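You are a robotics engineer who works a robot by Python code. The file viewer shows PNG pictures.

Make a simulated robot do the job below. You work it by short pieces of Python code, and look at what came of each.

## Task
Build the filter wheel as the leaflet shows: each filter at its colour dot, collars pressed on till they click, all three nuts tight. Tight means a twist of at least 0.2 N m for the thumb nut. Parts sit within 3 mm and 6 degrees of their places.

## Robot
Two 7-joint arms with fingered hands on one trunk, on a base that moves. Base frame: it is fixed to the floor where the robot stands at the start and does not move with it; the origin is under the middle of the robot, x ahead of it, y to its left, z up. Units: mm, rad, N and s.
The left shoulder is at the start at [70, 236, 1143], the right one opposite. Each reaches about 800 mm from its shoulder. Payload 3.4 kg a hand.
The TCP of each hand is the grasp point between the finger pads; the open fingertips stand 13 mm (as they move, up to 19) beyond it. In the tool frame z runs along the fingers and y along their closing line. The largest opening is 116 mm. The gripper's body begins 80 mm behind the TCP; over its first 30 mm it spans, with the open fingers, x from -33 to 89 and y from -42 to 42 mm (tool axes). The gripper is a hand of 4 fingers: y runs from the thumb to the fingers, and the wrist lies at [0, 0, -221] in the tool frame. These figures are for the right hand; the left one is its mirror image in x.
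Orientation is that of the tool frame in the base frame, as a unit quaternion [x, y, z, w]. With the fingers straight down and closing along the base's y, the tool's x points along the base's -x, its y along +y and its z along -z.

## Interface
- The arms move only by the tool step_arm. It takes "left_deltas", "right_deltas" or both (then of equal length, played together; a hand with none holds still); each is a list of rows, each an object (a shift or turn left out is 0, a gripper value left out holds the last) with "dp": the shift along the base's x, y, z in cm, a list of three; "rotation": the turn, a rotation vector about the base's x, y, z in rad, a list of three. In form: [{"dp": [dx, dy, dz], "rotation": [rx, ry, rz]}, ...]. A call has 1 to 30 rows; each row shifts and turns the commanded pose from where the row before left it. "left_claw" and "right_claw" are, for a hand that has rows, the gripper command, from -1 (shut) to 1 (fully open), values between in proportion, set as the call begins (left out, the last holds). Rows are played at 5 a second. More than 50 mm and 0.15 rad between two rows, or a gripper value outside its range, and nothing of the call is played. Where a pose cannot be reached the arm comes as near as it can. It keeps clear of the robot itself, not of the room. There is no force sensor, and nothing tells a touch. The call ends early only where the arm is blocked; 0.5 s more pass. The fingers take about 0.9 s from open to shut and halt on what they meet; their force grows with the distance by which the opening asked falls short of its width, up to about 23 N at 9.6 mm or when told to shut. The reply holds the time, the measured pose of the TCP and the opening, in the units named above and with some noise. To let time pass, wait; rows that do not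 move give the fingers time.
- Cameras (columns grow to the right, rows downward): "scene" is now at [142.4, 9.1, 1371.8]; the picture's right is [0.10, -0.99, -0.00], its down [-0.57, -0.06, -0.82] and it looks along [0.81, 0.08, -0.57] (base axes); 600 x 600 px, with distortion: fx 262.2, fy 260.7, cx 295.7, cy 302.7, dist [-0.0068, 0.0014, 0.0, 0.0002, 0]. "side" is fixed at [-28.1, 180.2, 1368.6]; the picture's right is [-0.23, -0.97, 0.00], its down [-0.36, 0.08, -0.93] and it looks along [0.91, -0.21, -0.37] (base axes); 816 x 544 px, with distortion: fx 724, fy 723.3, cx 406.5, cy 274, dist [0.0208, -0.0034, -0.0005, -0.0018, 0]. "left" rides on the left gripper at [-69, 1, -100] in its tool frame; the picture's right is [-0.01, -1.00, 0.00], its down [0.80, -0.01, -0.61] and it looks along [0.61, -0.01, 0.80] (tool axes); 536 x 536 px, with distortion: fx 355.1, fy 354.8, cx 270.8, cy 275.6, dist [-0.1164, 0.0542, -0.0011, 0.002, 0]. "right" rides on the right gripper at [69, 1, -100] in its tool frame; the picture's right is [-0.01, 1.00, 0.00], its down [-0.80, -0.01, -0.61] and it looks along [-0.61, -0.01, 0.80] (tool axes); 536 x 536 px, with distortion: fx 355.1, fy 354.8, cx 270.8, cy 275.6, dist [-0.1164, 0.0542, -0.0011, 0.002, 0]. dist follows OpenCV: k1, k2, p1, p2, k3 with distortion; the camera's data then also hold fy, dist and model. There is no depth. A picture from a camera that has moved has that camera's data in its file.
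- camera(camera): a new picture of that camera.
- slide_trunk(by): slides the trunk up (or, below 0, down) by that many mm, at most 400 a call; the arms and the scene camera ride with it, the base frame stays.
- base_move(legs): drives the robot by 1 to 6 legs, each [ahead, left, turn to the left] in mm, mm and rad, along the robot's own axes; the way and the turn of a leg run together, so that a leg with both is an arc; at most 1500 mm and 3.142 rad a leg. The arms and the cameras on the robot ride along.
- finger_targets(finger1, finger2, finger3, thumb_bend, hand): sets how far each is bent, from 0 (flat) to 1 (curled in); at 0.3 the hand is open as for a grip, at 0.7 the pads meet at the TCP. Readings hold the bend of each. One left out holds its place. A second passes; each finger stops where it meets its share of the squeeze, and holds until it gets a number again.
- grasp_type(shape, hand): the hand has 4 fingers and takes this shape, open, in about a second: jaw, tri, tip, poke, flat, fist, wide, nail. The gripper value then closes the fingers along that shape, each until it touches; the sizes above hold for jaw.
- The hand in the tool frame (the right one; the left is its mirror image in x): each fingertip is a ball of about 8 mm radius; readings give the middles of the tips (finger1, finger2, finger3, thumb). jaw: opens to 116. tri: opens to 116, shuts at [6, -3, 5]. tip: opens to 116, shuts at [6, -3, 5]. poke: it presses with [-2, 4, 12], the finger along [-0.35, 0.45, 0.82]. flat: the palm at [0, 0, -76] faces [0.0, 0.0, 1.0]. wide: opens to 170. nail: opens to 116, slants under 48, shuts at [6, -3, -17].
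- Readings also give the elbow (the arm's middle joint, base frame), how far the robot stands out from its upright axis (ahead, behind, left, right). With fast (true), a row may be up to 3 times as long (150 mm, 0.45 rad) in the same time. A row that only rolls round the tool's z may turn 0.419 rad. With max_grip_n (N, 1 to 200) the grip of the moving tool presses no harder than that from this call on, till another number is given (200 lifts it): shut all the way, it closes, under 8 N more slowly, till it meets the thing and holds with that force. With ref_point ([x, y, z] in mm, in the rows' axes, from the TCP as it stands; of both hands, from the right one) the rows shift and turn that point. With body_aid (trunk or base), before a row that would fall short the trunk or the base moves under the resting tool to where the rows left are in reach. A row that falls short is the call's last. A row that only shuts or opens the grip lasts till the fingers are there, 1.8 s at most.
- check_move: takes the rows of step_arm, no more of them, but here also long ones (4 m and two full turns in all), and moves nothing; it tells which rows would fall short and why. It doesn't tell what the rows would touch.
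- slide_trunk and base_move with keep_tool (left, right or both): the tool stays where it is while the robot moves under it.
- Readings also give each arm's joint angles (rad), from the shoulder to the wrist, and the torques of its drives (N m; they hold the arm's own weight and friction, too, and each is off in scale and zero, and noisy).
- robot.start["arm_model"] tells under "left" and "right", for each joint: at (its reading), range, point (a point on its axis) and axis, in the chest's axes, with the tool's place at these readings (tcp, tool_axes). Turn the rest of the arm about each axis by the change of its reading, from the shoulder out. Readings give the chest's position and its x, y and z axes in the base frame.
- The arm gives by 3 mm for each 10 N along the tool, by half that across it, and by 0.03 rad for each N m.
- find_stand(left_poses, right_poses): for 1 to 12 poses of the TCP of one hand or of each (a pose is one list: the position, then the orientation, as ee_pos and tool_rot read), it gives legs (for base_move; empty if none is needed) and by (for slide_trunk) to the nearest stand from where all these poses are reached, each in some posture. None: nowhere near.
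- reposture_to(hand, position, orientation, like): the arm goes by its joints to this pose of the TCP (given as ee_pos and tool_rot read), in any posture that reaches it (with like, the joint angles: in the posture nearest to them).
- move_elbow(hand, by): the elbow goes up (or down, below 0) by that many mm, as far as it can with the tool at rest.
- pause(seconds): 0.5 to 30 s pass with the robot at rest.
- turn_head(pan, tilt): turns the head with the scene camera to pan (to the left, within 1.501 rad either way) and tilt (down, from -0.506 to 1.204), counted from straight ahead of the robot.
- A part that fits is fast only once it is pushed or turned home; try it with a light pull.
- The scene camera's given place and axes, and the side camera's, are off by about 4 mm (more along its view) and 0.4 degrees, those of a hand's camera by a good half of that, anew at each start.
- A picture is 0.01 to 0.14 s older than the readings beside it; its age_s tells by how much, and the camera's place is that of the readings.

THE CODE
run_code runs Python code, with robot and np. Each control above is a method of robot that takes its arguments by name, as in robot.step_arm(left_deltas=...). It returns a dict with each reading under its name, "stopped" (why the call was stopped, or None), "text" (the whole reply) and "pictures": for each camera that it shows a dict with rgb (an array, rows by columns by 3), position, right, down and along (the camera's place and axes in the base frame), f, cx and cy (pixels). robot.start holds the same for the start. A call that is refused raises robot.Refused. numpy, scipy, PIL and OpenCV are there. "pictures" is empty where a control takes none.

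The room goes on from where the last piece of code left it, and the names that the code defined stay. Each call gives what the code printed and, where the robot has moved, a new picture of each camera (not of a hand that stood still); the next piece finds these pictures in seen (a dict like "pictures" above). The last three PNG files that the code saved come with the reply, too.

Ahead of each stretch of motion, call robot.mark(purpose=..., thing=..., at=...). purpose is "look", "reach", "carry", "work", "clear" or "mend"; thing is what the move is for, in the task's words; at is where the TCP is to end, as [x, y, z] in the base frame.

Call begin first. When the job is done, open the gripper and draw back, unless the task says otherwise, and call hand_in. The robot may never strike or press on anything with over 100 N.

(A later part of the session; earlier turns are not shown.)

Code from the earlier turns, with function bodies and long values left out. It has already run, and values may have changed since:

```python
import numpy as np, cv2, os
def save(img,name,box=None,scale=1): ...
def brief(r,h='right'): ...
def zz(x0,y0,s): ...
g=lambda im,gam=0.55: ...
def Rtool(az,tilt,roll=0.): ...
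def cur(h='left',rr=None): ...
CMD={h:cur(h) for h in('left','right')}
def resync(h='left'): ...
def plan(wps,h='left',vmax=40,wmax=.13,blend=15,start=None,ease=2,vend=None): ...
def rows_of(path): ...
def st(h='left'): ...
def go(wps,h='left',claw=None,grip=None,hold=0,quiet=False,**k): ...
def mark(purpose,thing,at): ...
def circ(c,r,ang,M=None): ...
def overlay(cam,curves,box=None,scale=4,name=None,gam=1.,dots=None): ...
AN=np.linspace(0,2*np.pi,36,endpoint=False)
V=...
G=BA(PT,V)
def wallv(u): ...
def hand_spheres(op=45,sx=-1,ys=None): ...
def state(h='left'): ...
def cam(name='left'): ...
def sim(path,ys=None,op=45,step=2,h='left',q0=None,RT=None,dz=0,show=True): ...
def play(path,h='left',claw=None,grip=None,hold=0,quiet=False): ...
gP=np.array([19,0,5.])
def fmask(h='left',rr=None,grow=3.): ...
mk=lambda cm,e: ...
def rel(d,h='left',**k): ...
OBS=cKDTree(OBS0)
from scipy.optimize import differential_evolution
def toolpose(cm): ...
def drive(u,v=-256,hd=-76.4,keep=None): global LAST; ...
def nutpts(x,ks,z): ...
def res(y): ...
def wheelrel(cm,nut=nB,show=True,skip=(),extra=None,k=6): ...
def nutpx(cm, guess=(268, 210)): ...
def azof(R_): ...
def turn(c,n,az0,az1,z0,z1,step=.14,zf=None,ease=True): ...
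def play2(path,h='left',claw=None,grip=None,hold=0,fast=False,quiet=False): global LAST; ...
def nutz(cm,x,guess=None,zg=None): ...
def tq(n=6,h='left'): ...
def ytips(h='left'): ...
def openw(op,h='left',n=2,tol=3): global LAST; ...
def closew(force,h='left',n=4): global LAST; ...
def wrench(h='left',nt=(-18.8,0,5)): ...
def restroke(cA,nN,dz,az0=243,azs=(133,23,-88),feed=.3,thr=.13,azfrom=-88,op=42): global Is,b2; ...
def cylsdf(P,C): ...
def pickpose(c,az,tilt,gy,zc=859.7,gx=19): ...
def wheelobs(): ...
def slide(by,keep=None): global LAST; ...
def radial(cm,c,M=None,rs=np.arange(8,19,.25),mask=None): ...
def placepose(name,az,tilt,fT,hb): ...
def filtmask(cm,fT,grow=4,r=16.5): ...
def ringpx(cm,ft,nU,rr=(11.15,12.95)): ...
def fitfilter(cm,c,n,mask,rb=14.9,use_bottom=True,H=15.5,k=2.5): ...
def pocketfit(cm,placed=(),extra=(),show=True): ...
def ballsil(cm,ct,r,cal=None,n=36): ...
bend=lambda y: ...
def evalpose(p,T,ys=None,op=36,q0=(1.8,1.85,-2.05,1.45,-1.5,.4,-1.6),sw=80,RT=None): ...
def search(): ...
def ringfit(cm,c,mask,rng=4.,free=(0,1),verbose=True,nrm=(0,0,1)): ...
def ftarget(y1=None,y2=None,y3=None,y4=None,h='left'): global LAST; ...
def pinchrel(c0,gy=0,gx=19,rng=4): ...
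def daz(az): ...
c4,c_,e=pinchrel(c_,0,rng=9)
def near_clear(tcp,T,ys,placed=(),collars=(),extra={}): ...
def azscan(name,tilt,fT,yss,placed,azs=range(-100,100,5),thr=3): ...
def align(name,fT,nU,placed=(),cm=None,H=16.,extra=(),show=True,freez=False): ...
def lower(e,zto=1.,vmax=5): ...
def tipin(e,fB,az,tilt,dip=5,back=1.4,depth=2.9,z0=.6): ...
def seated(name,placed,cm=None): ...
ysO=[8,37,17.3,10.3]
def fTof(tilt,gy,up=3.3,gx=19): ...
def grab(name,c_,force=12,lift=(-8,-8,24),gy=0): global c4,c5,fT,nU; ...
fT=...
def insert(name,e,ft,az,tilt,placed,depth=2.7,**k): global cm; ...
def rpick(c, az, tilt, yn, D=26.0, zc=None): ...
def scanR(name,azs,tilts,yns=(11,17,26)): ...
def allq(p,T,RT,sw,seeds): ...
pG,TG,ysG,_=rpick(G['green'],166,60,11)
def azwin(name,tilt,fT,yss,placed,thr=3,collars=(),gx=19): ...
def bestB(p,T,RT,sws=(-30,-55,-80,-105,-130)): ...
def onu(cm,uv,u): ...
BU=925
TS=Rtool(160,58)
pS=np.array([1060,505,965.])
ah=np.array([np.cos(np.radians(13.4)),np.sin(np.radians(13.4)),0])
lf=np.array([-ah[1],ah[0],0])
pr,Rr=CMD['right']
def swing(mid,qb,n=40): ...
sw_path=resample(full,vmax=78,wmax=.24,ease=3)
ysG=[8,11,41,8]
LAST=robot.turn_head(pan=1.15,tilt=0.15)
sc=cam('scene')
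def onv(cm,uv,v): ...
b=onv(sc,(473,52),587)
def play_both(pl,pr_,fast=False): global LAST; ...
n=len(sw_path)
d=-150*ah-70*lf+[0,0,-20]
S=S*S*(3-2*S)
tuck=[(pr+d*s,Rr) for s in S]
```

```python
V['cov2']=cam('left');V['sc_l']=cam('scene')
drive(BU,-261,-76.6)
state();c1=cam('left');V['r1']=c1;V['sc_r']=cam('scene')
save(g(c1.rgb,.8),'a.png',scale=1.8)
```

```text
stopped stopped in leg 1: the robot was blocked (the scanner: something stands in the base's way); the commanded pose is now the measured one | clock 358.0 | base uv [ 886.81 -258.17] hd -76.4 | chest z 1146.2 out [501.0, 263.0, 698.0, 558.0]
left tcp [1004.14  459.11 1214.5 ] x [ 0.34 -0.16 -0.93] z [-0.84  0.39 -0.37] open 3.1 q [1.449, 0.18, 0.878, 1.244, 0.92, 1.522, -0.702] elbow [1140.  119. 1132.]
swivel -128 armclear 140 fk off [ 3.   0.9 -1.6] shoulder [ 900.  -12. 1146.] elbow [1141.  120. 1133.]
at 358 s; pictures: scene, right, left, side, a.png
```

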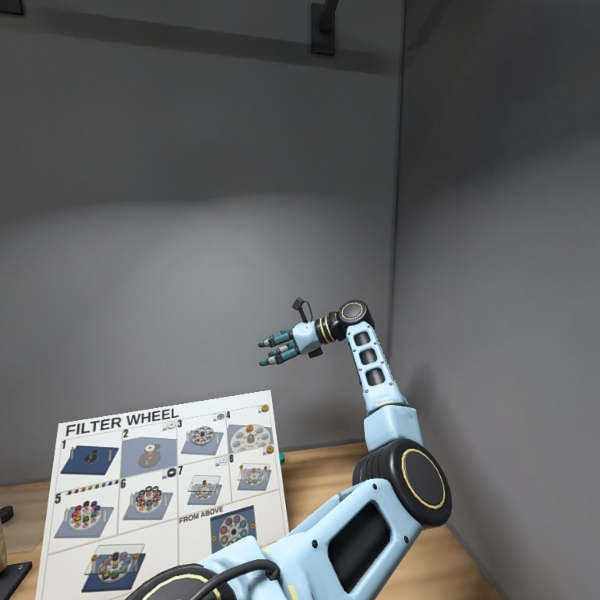

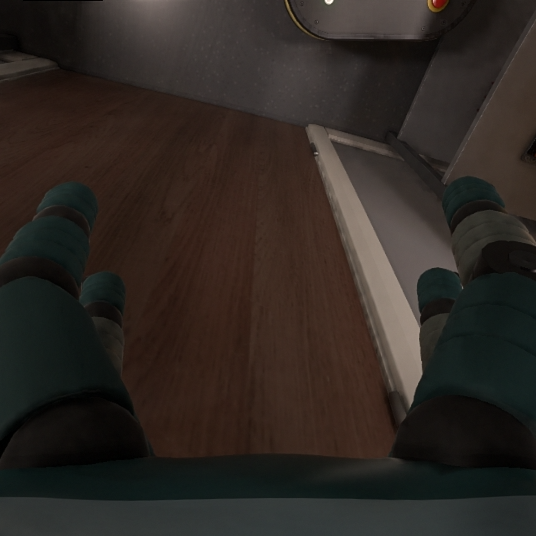

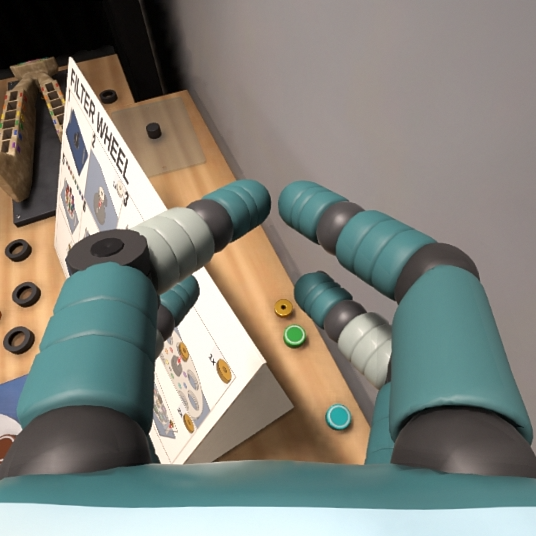

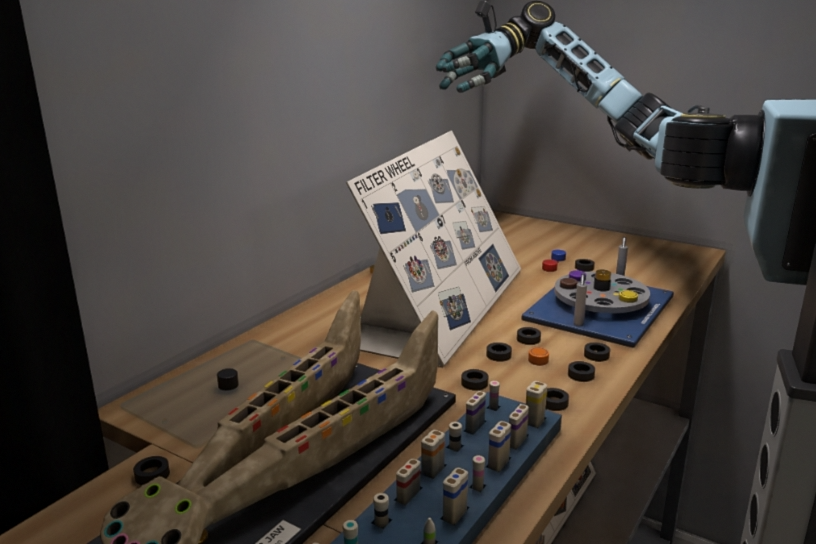

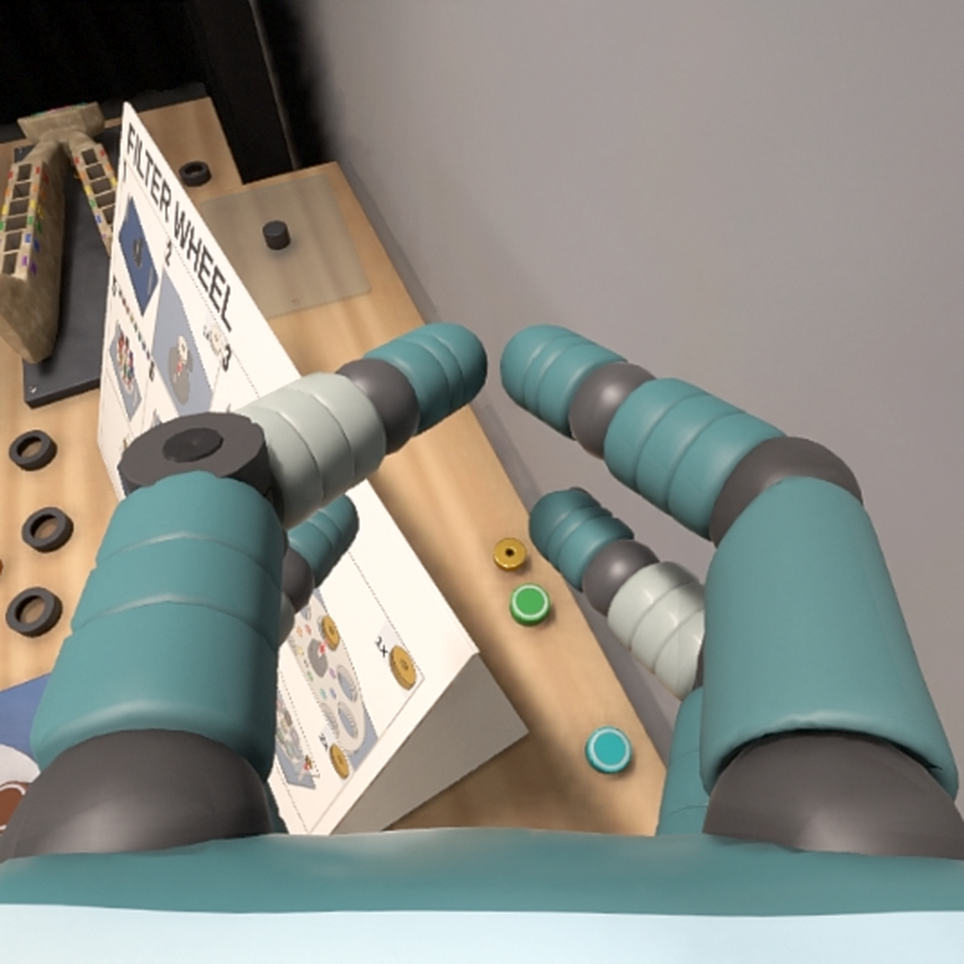

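```python
D_=OBS.data;sel=(D_[:,0]>850)&(D_[:,1]>280)
overlay(c1,[D_[sel&(D_[:,2]<856)][::2],D_[sel&(np.abs(D_[:,0]-921)<12)&(D_[:,2]>856)&(D_[:,1]>420)]],(200,280,400,470),5,'a.png',gam=.8)
g_=D_[sel&(D_[:,2]<1000)&(D_[:,1]>440)];
for z0 in range(850,1000,15):
    s_=g_[(g_[:,2]>=z0)&(g_[:,2]<z0+15)&((g_[:,2]>856)|(z0==850))]
    if len(s_): print(z0,s_[s_[:,1].argmax()],s_[:,0].min().round(),s_[:,0].max().round())
fm=fmask()
for n in ('green','teal'): ringfit(c1,G[n],fm,rng=7)
p0,R0=CMD['left']
ent=plan([(np.array([1075,490,1110.]),Rtool(158,62)),(pS,TS),(pG+[55,-8,32],TG),(pG,TG)],blend=25)
q2=sim(ent,ys=ysG,step=2)
save(g(V['p2'].rgb,.6),'b.png',box=(380,0,536,250),scale=4)
```

```text
850 [1002.26  494.55  855.  ] 851.0 1008.0
865 [923.14 468.98 867.2 ] 919.0 927.0
880 [923.87 464.06 884.14] 920.0 927.0
895 [924.42 460.36 896.85] 920.0 927.0
910 [925.14 455.44 913.79] 921.0 927.0
925 [925.69 451.74 926.49] 922.0 927.0
940 [926.42 446.82 943.43] 922.0 927.0
955 [926.96 443.12 956.13] 923.0 927.0
 disc [916.93 531.41 865.2 ] n [0. 0. 1.] med 0.38 43
 disc [1033.97  534.01  865.2 ] n [0. 0. 1.] med 0.3 47
0 [1004.  459. 1214.] e 0.0 [ 1.45  0.18  0.88  1.24  0.92  1.52 -0.7 ] sw -128 arm 140 {'obs': 73, 'wall': 79, 'table': 345}
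2 [1029.  470. 1178.] e 0.1 [ 1.44  0.21  0.92  1.12  0.95  1.59 -0.57] sw -128 arm 129 {'obs': 41, 'wall': 66, 'table': 310}
4 [1066.  487. 1120.] e 0.2 [ 1.45  0.29  0.98  0.83  1.    1.7  -0.34] sw -126 arm 94 {'obs': 48, 'wall': 47, 'table': 253}
6 [1069.  496. 1052.] e 0.1 [ 1.37  0.32  1.06  0.75  1.07  1.68 -0.2 ] sw -125 arm 93 {'obs': 50, 'wall': 37, 'table': 186}
8 [1061.  503.  982.] e 0.1 [ 1.27  0.36  1.15  0.69  1.14  1.64 -0.08] sw -124 arm 91 {'obs': 58, 'wall': 28, 'table': 117}
10 [1012.  510.  938.] e 0.1 [ 1.15  0.39  1.22  0.77  1.17  1.57 -0.06] sw -125 arm 63 {'obs': 55, 'wall': 19, 'table': 73}
12 [950. 517. 903.] e 0.1 [ 1.03  0.43  1.3   0.84  1.21  1.48 -0.06] sw -127 arm 38 {'obs': 26, 'wall': 10, 'table': 37}
14 [911. 522. 881.] e 0.0 [ 0.96  0.45  1.37  0.88  1.25  1.4  -0.08] sw -128 arm 23 {'obs': 3, 'wall': 5, 'table': 15}
at 358 s; pictures: a.png, b.png
```

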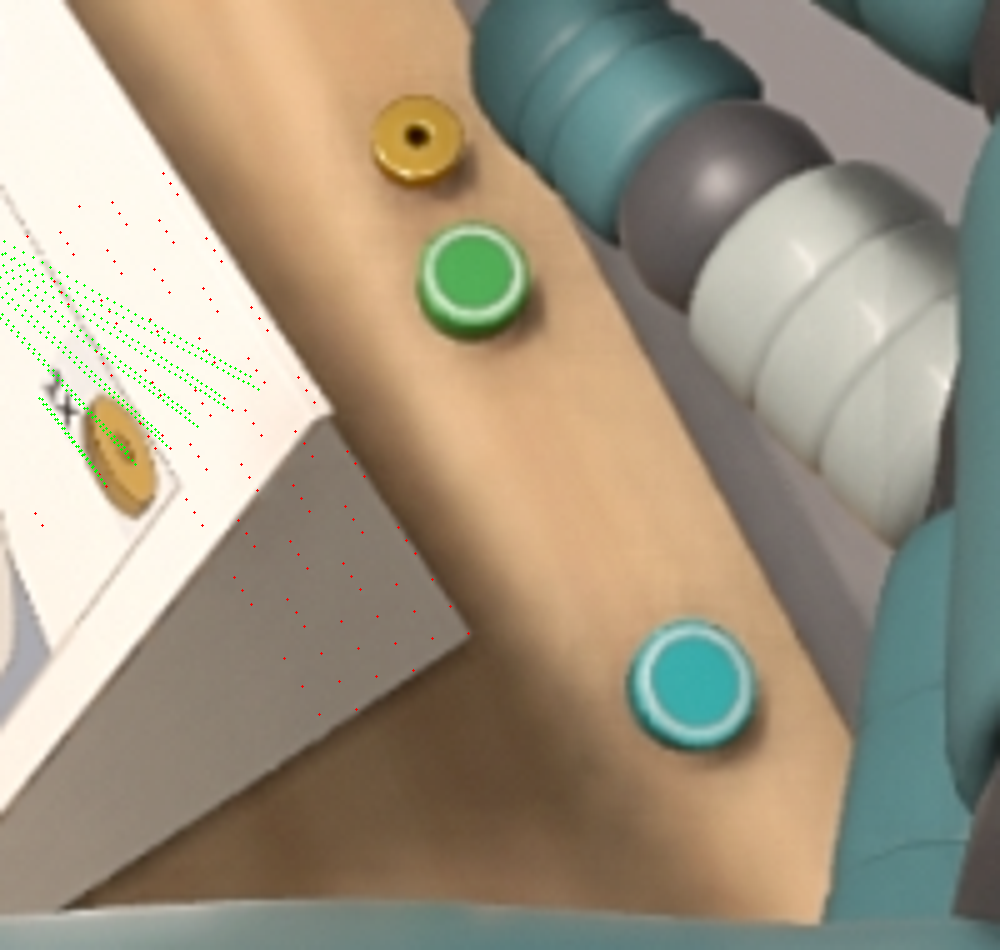

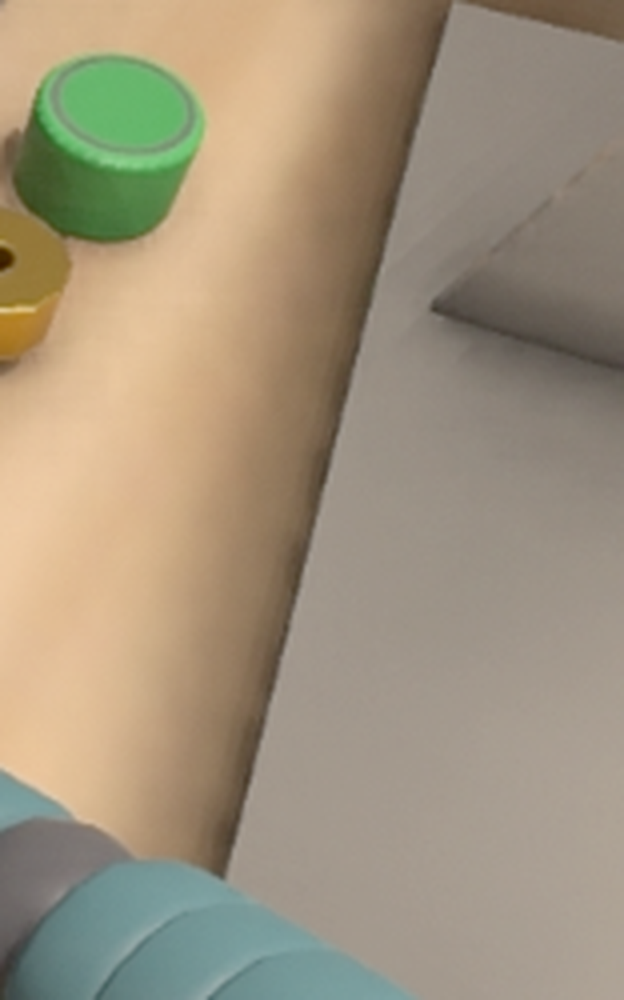

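```python
pS=np.array([1015,508,945.]);TS=Rtool(163,59)
ent=plan([(np.array([1070,488,1110.]),Rtool(158,62)),(np.array([1062,502,990.]),Rtool(161,59)),(pS,TS)],blend=25,vmax=36)
q2=sim(ent,ys=ysO,step=3)
r=play(ent,hold=2)
ftarget(8,11,41,8)
state();c2=cam('left');V['r2']=c2
save(g(c2.rgb,.7),'a.png',scale=2)
```

```text
0 [1004.  459. 1214.] e 0.0 [ 1.45  0.18  0.88  1.24  0.92  1.52 -0.7 ] sw -128 arm 140 {'obs': 76, 'wall': 86, 'table': 345}
3 [1043.  476. 1153.] e 0.1 [ 1.43  0.23  0.95  1.03  0.97  1.63 -0.49] sw -127 arm 116 {'obs': 25, 'wall': 67, 'table': 286}
6 [1067.  493. 1064.] e 0.1 [ 1.38  0.32  1.05  0.77  1.06  1.69 -0.22] sw -125 arm 94 {'obs': 48, 'wall': 47, 'table': 199}
9 [1045.  504.  973.] e 0.1 [ 1.24  0.37  1.16  0.71  1.14  1.63 -0.07] sw -124 arm 85 {'obs': 53, 'wall': 35, 'table': 109}
11 [1015.  508.  945.] e 0.0 [ 1.16  0.37  1.21  0.78  1.17  1.57 -0.07] sw -125 arm 65 {'obs': 54, 'wall': 31, 'table': 80}
t=361.3 tcp [1015.4  508.6  946.2] err [0.4 0.6 1.2] [ 0.  6. -1.] open 3.1 q [ 1.17  0.37  1.22  0.78  1.16  1.57 -0.07] elb [1095.  163. 1061.] cz 1146.1
tips [  8.2  19.4 -35.2  -8. ] 362.7
swivel -124 armclear 66 fk off [ 2.   1.  -0.5] shoulder [ 900.  -12. 1146.] elbow [1093.  164. 1060.]
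at 363 s; pictures: scene, left, side, a.png
```

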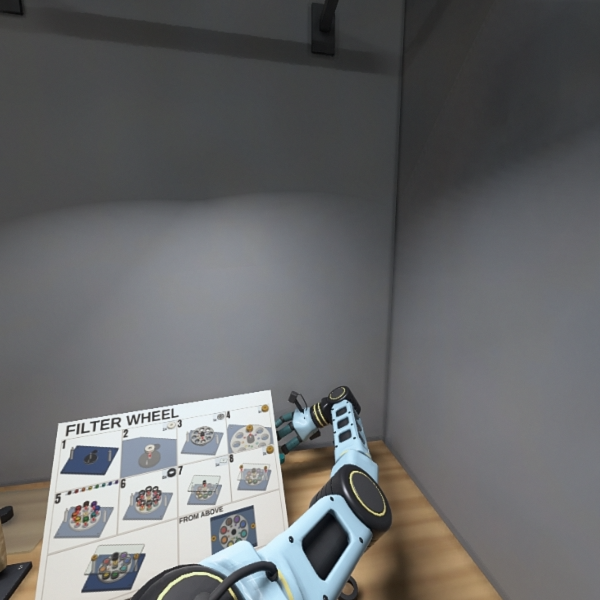

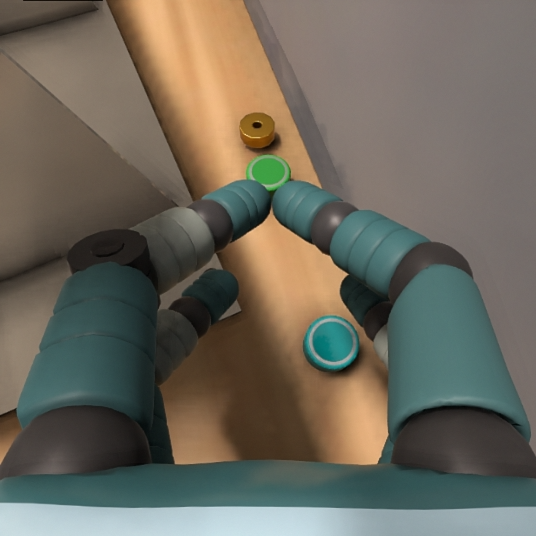

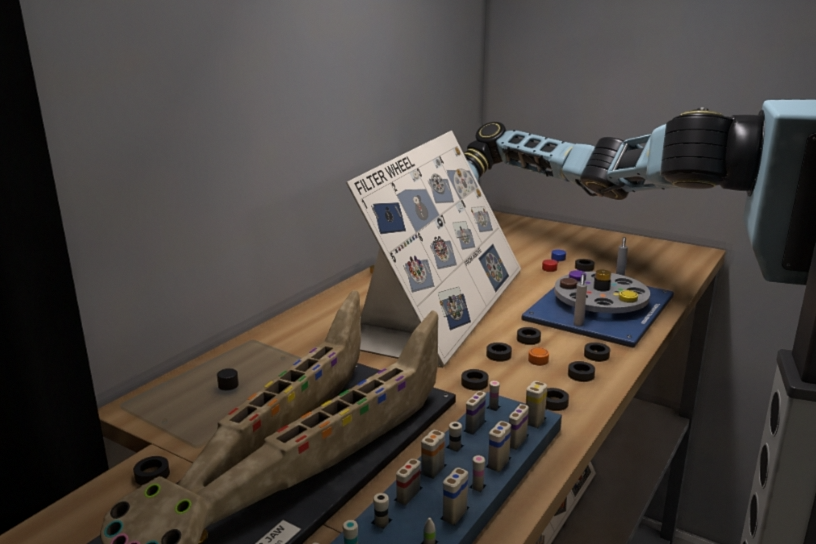

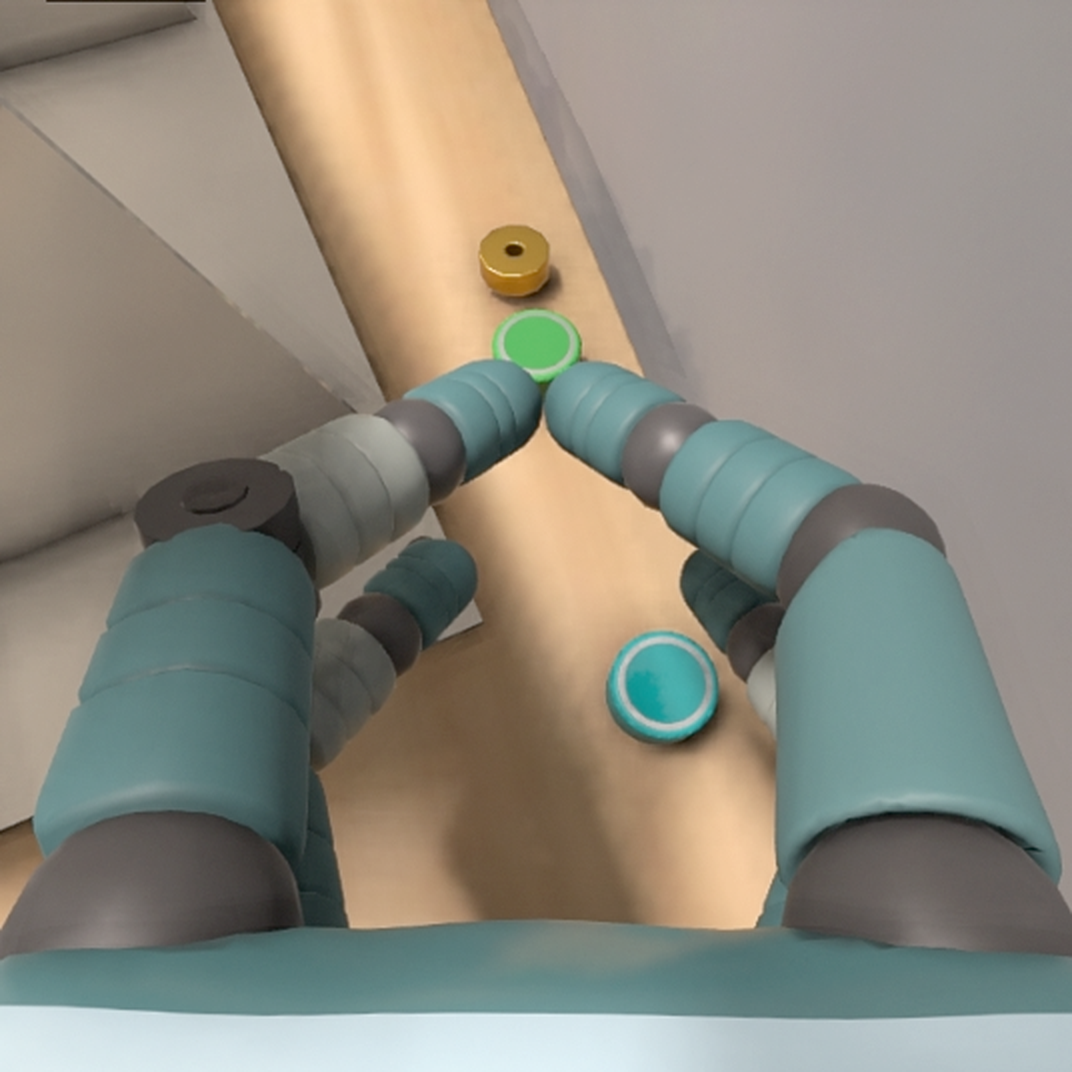

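```python
cc=robot.camera(camera='left');print([k for k in cc if k!='pictures'],cc.get('left_fingertips'))
fm=fmask();cG,_=ringfit(c2,G['green'],fm,rng=7);cT,_=ringfit(c2,G['teal'],fm,rng=6,free=(0,1,2))
Z2=zz(0,0,2)
print('brass2',c2.onz(Z2(514,250),864.5).round(1))
print('foot edge',[c2.onz(Z2(*uv),852.5).round(1).tolist() for uv in ((215,0),(387,402),(481,622))])
print('back edge',[c2.onz(Z2(*uv),849.2).round(1).tolist() for uv in ((487,0),(641,375))])
print('gusset base pts',[c2.onz(Z2(*uv),852.5).round(1).tolist() for uv in ((358,412),(0,562),(135,517),(195,18),(0,70))])
edge=np.array([[923.14,468.98,867.2],[926.96,443.12,956.13]]);E_=edge[0]+(edge[1]-edge[0])*np.linspace(-.17,1.2,40)[:,None]
wl=np.array([[u_,wallv(u_),z_] for u_ in np.arange(700,1100,10) for z_ in (849.2,)])
overlay(c2,[E_,D_[sel&(D_[:,2]<856)&(D_[:,1]>470)][::2],wl],(0,0,420,340),2.6,'a.png',gam=.7)
```

```text
['stopped', 'text', 'taken'] None
 disc [928.69 527.93 865.2 ] n [0. 0. 1.] med 0.0 1
 disc [1037.99  537.49  865.45] n [0. 0. 1.] med 0.13 80
brass2 [876.9 540.5 864.5]
foot edge [[662.4, 447.9, 852.5], [919.2, 483.3, 852.5], [1003.4, 494.2, 852.5]]
back edge [[696.7, 576.6, 849.2], [931.3, 571.3, 849.2]]
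gusset base pts [[920.2, 473.0, 852.5], [940.7, 349.1, 852.5], [937.6, 394.5, 852.5], [673.9, 437.1, 852.5], [687.3, 347.1, 852.5]]
at 363 s; pictures: a.png
```

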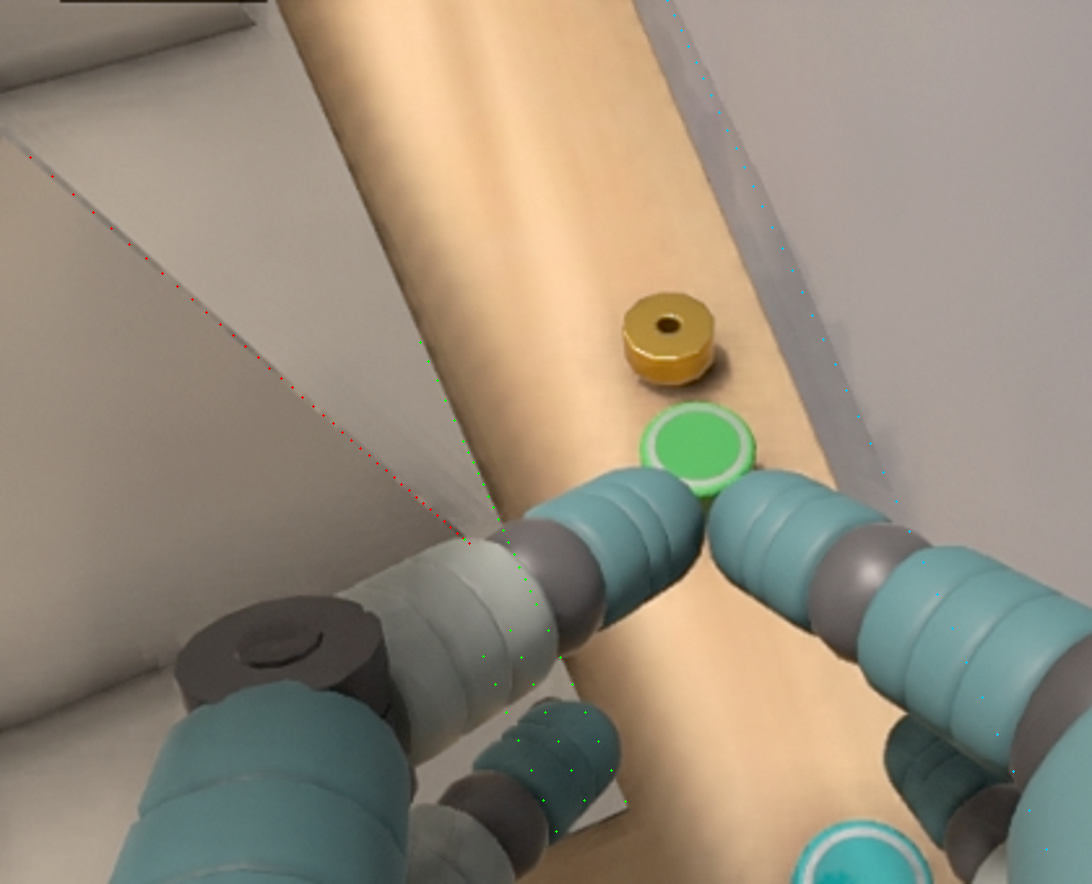

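```python
cG0=c2.onz(Z2(537,344),865.2);cG,_=ringfit(c2,cG0,lambda c,e:e[:,1]<181,rng=2);print(cG0)
pc,Rc_=toolpose(c2);print('cmd-cam',CMD['left'][0]-pc)
G['green']=np.array([cG[0]-.5,cG[1]-.3,865.2]);G['teal']=np.array([1037.6,537.2,865.2]);G['brass2']=np.array([875.5,540.2,864.5])
def clr(p,T,ys,show=False):
    H=hand_spheres(45,-1,ys);H[:,:3]=H[:,:3]@T.T+p;H=np.vstack([H,[*(p-221*T[:,2]),46]])
    d1=OBS.query(H[:,:3])[0]-H[:,3];d2=wallv(H[:,0])-H[:,1]-H[:,3]
    if show:
        for j in np.argsort(d1)[:3]: print('   obs',d1[j].round(1),(T.T@(H[j,:3]-p)).round(),H[j,3],OBS.data[OBS.query(H[j,:3])[1]].round())
        for j in np.argsort(d2)[:3]: print('   wall',d2[j].round(1),(T.T@(H[j,:3]-p)).round(),H[j,3])
    return d1.min(),d2.min()
def optR(c,rad=15,gap=2.5,azr=(150,178),tr=(45,68),zc=861.7):
    D=2*(rad+8+gap)
    def b(x):
        az,t,roll,yn,y1,y4=x;yw=D-yn;T=Rtool(az,t,roll);gy=(yn-yw)/2
        return np.array([c[0],c[1],zc])-T@np.array([19,gy,5.]),T,[y1,yn,yw,y4]
    s=differential_evolution(lambda x:-min(clr(*b(x))),[azr,tr,(-.01,.01),(9,D/2),(7,30),(7,30)],maxiter=30,popsize=10,seed=0,polish=False)
    print(s.x.round(1));clr(*b(s.x),True);return b(s.x)
pG,TG,ysG=optR(G['green'])
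```

```text
disc [919.32 536.39 865.2 ] n [0. 0. 1.] med 0.25 60
[920.19 536.32 865.2 ]
cmd-cam [-1.87 -0.   -0.38]
[167.5  67.9  -0.    9.    9.9  13.3]
   obs 5.1 [ 19.  40. -31.] 12.5 [924. 467. 876.]
   obs 6.0 [ 19.  29. -21.] 10.5 [931. 484. 855.]
   obs 6.7 [-19.  40. -31.] 12.5 [925. 458. 905.]
   wall 5.1 [ 19. -59. -39.] 12.5
   wall 10.2 [ 19. -53. -26.] 10.5
   wall 14.9 [ 19. -47. -12.] 9.0
at 363 s; pictures: none, as the robot has not moved
```

```python
for tilt in (60,64):
    for az in (165,166.5,168):
        p,T,ys,gy=rpick(G['green'],az,tilt,10.5,D=25.3,zc=861.8);print(tilt,az,np.round(clr(p,T,ys),1),evalpose(p,T,ys,q0=(.96,.45,1.37,.88,1.25,1.4,-.08),sw=-127))
pG,TG,ysG,gyG=rpick(G['green'],166.5,63,10.5,D=25.3,zc=861.8)
for d in ([60,-4,40],[40,-3,26],[25,-2,18],[12,-1,12],[5,0,8],[0,0,0]): print(d,np.round(clr(pG+d,TG,ysG),1),tips_:=np.round(pG+d+TG@np.array([19,-ysG[2],5])))
LAST=robot.pause(seconds=.5) if False else LAST
```

```text
60 165 [1.9 5.4] (2, 5, 24, np.float64(0.0))
60 166.5 [3.4 4.1] (3, 4, 25, np.float64(0.0))
60 168 [5.  2.9] (5, 3, 23, np.float64(0.0))
64 165 [2.3 5.7] (2, 6, 23, np.float64(0.0))
64 166.5 [3.9 4.5] (4, 4, 27, np.float64(0.0))
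64 168 [5.6 3.2] (6, 3, 26, np.float64(0.0))
[60, -4, 40] [41.8  7.6] [985. 557. 902.]
[40, -3, 26] [31.   6.9] [965. 558. 888.]
[25, -2, 18] [20.8  6.1] [950. 559. 880.]
[12, -1, 12] [14.3  5.2] [937. 560. 874.]
[5, 0, 8] [8.9 4.3] [930. 561. 870.]
[0, 0, 0] [3.8 4.4] [925. 561. 862.]
at 363 s; pictures: none, as the robot has not moved
```

```python
ftarget(8,10.5,40,8)
tgt=pG+[22,-3,17]
r=go([(pG+[55,-8,40],TG),(tgt,TG)],vmax=20,blend=12,hold=2)
state();print(np.round(clr(*cur(),np.abs(ytips())),1))
c3=cam('left');pc,Rc_=toolpose(c3);cG,_=ringfit(c3,G['green'],fmask(grow=0),free=(0,1,2));print('cmd-cam',CMD['left'][0]-pc,ytips())
overlay(c3,[E_,wl,circ(cG,11.15,AN)],None,1.9,'a.png',gam=.7)
```

```text
tips [  8.2  10.9 -40.1  -8. ] 363.6
t=365.5 tcp [934.5 519.4 898.1] err [ 1.2 -0.2  0.1] [-3. -2.  6.] open 1.1 q [ 1.    0.45  1.32  0.81  1.19  1.48 -0.02] elb [1061.  176. 1025.] cz 1146.2
swivel -128 armclear 35 fk off [ 3.   0.9 -1. ] shoulder [ 900.  -11. 1146.] elbow [1061.  176. 1026.]
[18.7  7. ]
 disc [918.66 536.8  864.04] n [0. 0. 1.] med 0.07 61
cmd-cam [-2.51  0.55  0.8 ] [  8.2  10.9 -40.1  -8. ]
at 366 s; pictures: scene, left, side, a.png
```

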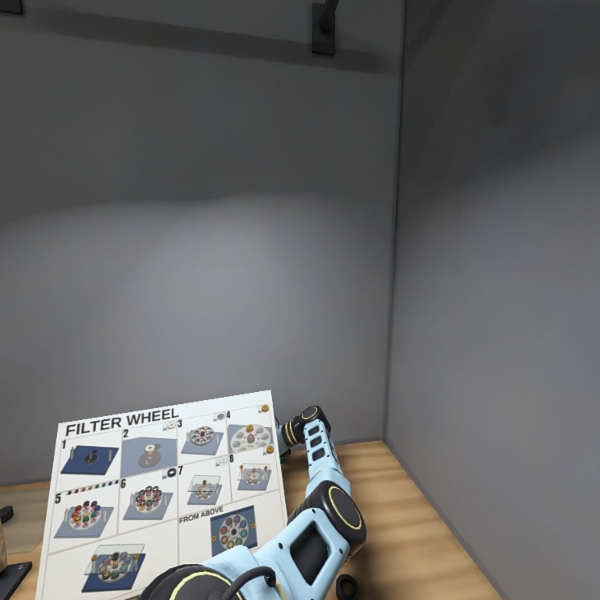

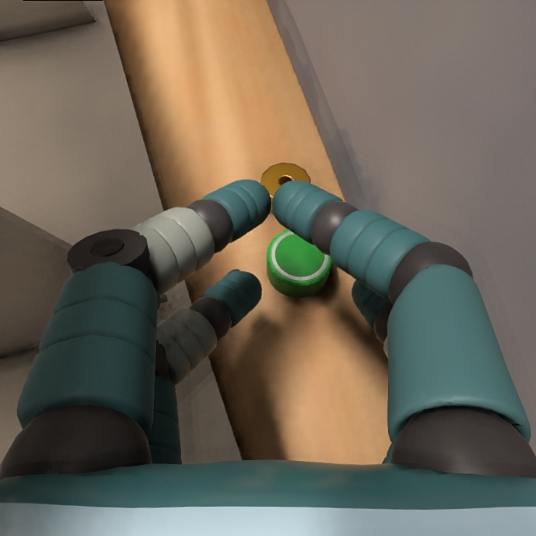

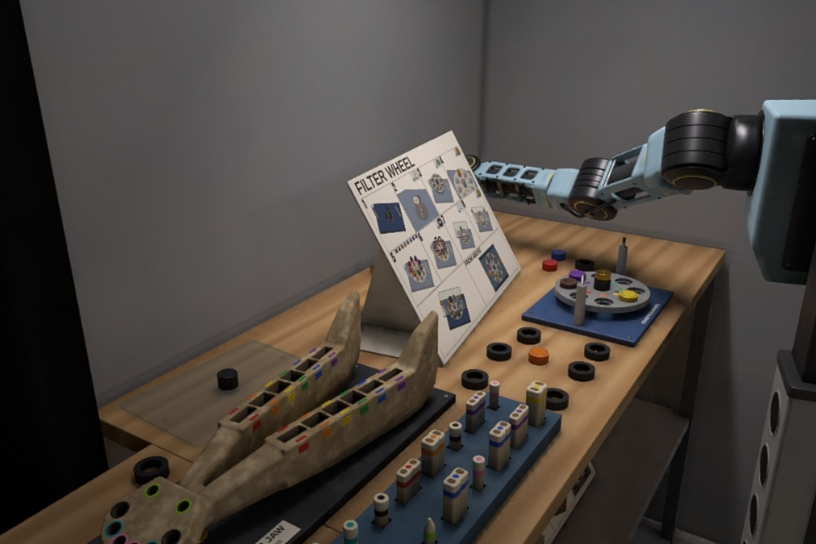

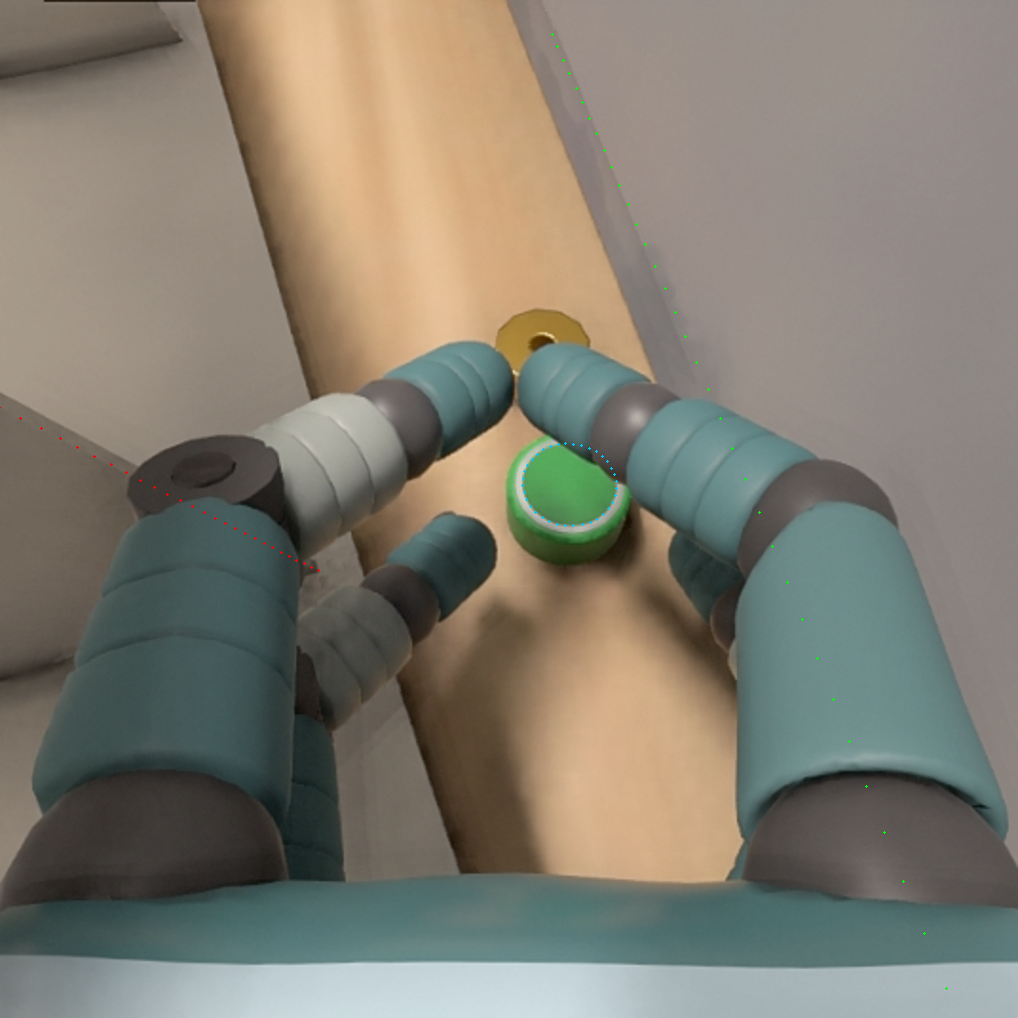

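```python
dcam=CMD['left'][0]-pc
pG2,TG=pickpose(cG,166.5,63,-14.6,zc=cG[2]-3.2);tgt=pG2+dcam;print(pG2,np.round(clr(pG2,TG,np.abs(ytips())),1))
r=go([(tgt+[6,-.5,9],TG),(tgt,TG)],vmax=8,blend=4,hold=2)
state();print(wrench(nt=gP),LAST['left_joint torques'])
fm0=fmask
def pinchrel(c0,gy=0,gx=19,rng=4):
    cm=cam('left');pc,Rc_=toolpose(cm);c_,M_=ringfit(cm,c0,fmask(grow=0),free=(0,1,2),rng=rng)
    e=c_-(pc+Rc_@np.array([gx,gy,5.]));y_=Rc_[:,1];d_=np.cross(y_,[0,0,1]);d_/=np.linalg.norm(d_)
    print('filter top rel. pinch: along',round(e@d_,2),'y',round(e@y_,2),'up',round(e[2],2),'| tool',pc.round(1),'tips',ytips())
    return cm,c_,e
c3,c_,e=pinchrel(cG,-14.6)
overlay(c3,[E_,circ(c_,11.15,AN)],(60,150,440,430),2.6,'a.png',gam=.7)
```

```text
[911.19 523.58 880.04] [3.9 3.5]
t=367.2 tcp [908.1 523.7 881.5] err [-0.5 -0.4  0.7] [-1. -1.  5.] open 1.1 q [ 0.95  0.47  1.36  0.81  1.21  1.42 -0.02] elb [1054.  177. 1019.] cz 1146.2
swivel -129 armclear 23 fk off [ 0.9 -0.4 -0.7] shoulder [ 900.  -11. 1146.] elbow [1050.  179. 1017.]
[-6.95  1.43 -0.06] [9.05, 5.6, -3.55, 3.77, -0.85, -0.02, -0.03]
 disc [917.62 538.25 864.92] n [0. 0. 1.] med 0.15 80
filter top rel. pinch: along -1.0 y 0.85 up 2.58 | tool [909.4 526.1 881.5] tips [  8.2  10.9 -40.1  -8. ]
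at 367 s; pictures: scene, left, side, a.png
```

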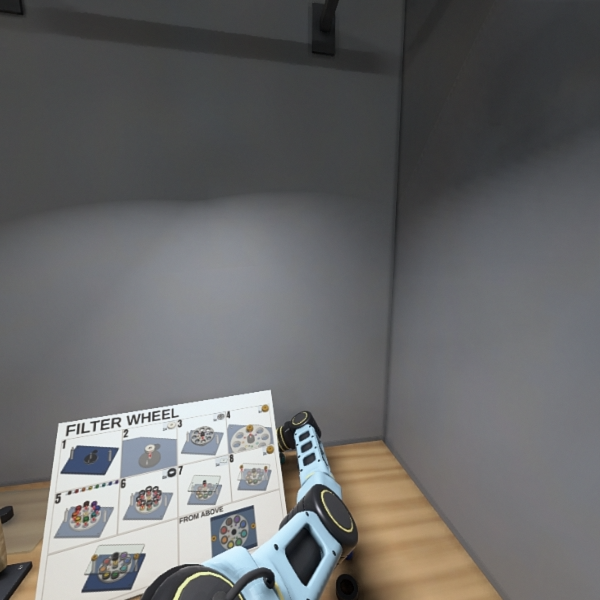

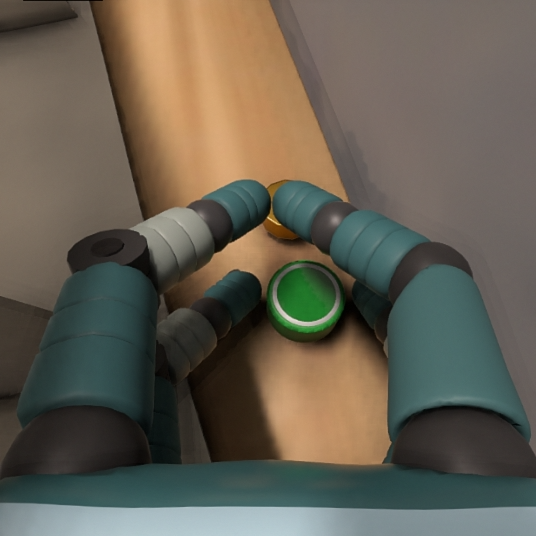

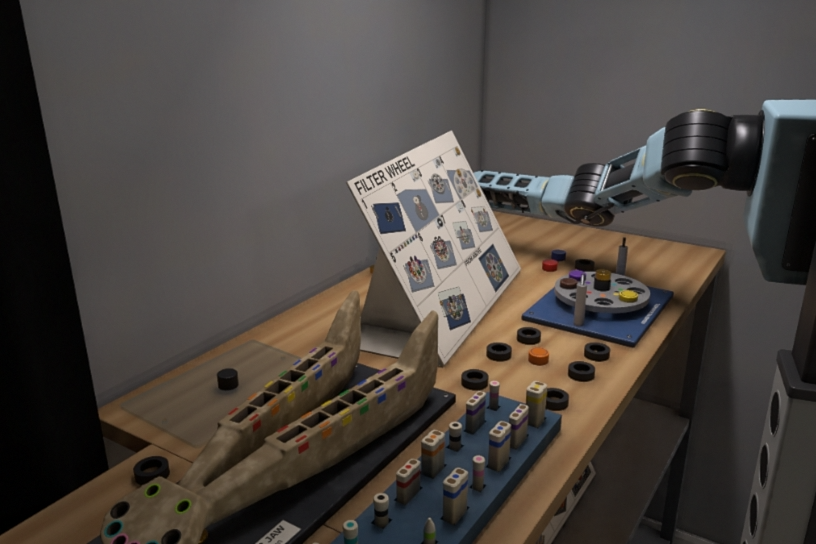

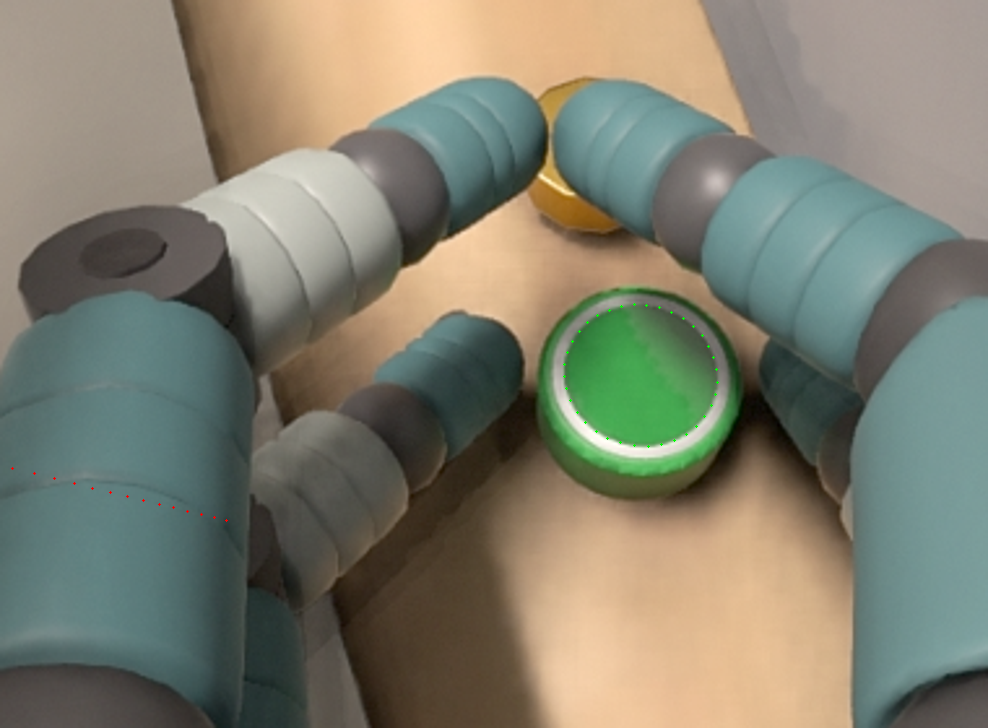

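```python
rel(-1.0*daz(166.5)+[0,0,-.9],vmax=2)
I1=grab('green',c_)
if abs(ytips()[1]-ytips()[2])>37:
    p0,R0=CMD['left']
    r=go([(p0+[5,-1,9],R0),(p0+[30,-4,24],R0)],vmax=12,blend=5,hold=1)
    pc,Rc_=toolpose(cam('left'));c5,c5_,e=pinchrel(pc+Rc_@fT,0)
    I2=overlay(c5,[],(220,220,380,380),3.2);save(np.hstack([overlay(c4,[],(220,220,380,380),3.2),I2]),'a.png')
```

```text
t=367.7 tcp [909.7 524.8 880.2] err [0.  1.  0.3] [-3. -2.  6.] open 1.1 q [ 0.95  0.47  1.36  0.8   1.21  1.42 -0.02] elb [1054.  177. 1019.] cz 1146.2
closed [  6.5   3.1 -36.3  -5. ] 368.9
 disc [920.26 538.3  866.13] n [0. 0. 1.] med 0.13 68
filter top rel. pinch: along -1.46 y -16.19 up 4.37 | tool [911.  523.9 880.9] tips [  6.5   3.1 -36.3  -5. ]
[ 15.74 -16.19   1.69] [-0.89  0.   -0.46]
t=370.5 tcp [940.9 518.9 904.3] err [ 1.2 -1.   0.4] [-2. -1.  7.] open 4.7 q [ 1.02  0.44  1.31  0.8   1.18  1.49 -0.03] elb [1065.  175. 1029.] cz 1146.1
 disc [950.66 533.01 890.67] n [0. 0. 1.] med 0.15 70
filter top rel. pinch: along -1.44 y -16.16 up 4.38 | tool [941.4 518.6 905.5] tips [  6.5   3.1 -36.3  -5. ]
at 370 s; pictures: scene, left, side, a.png
```

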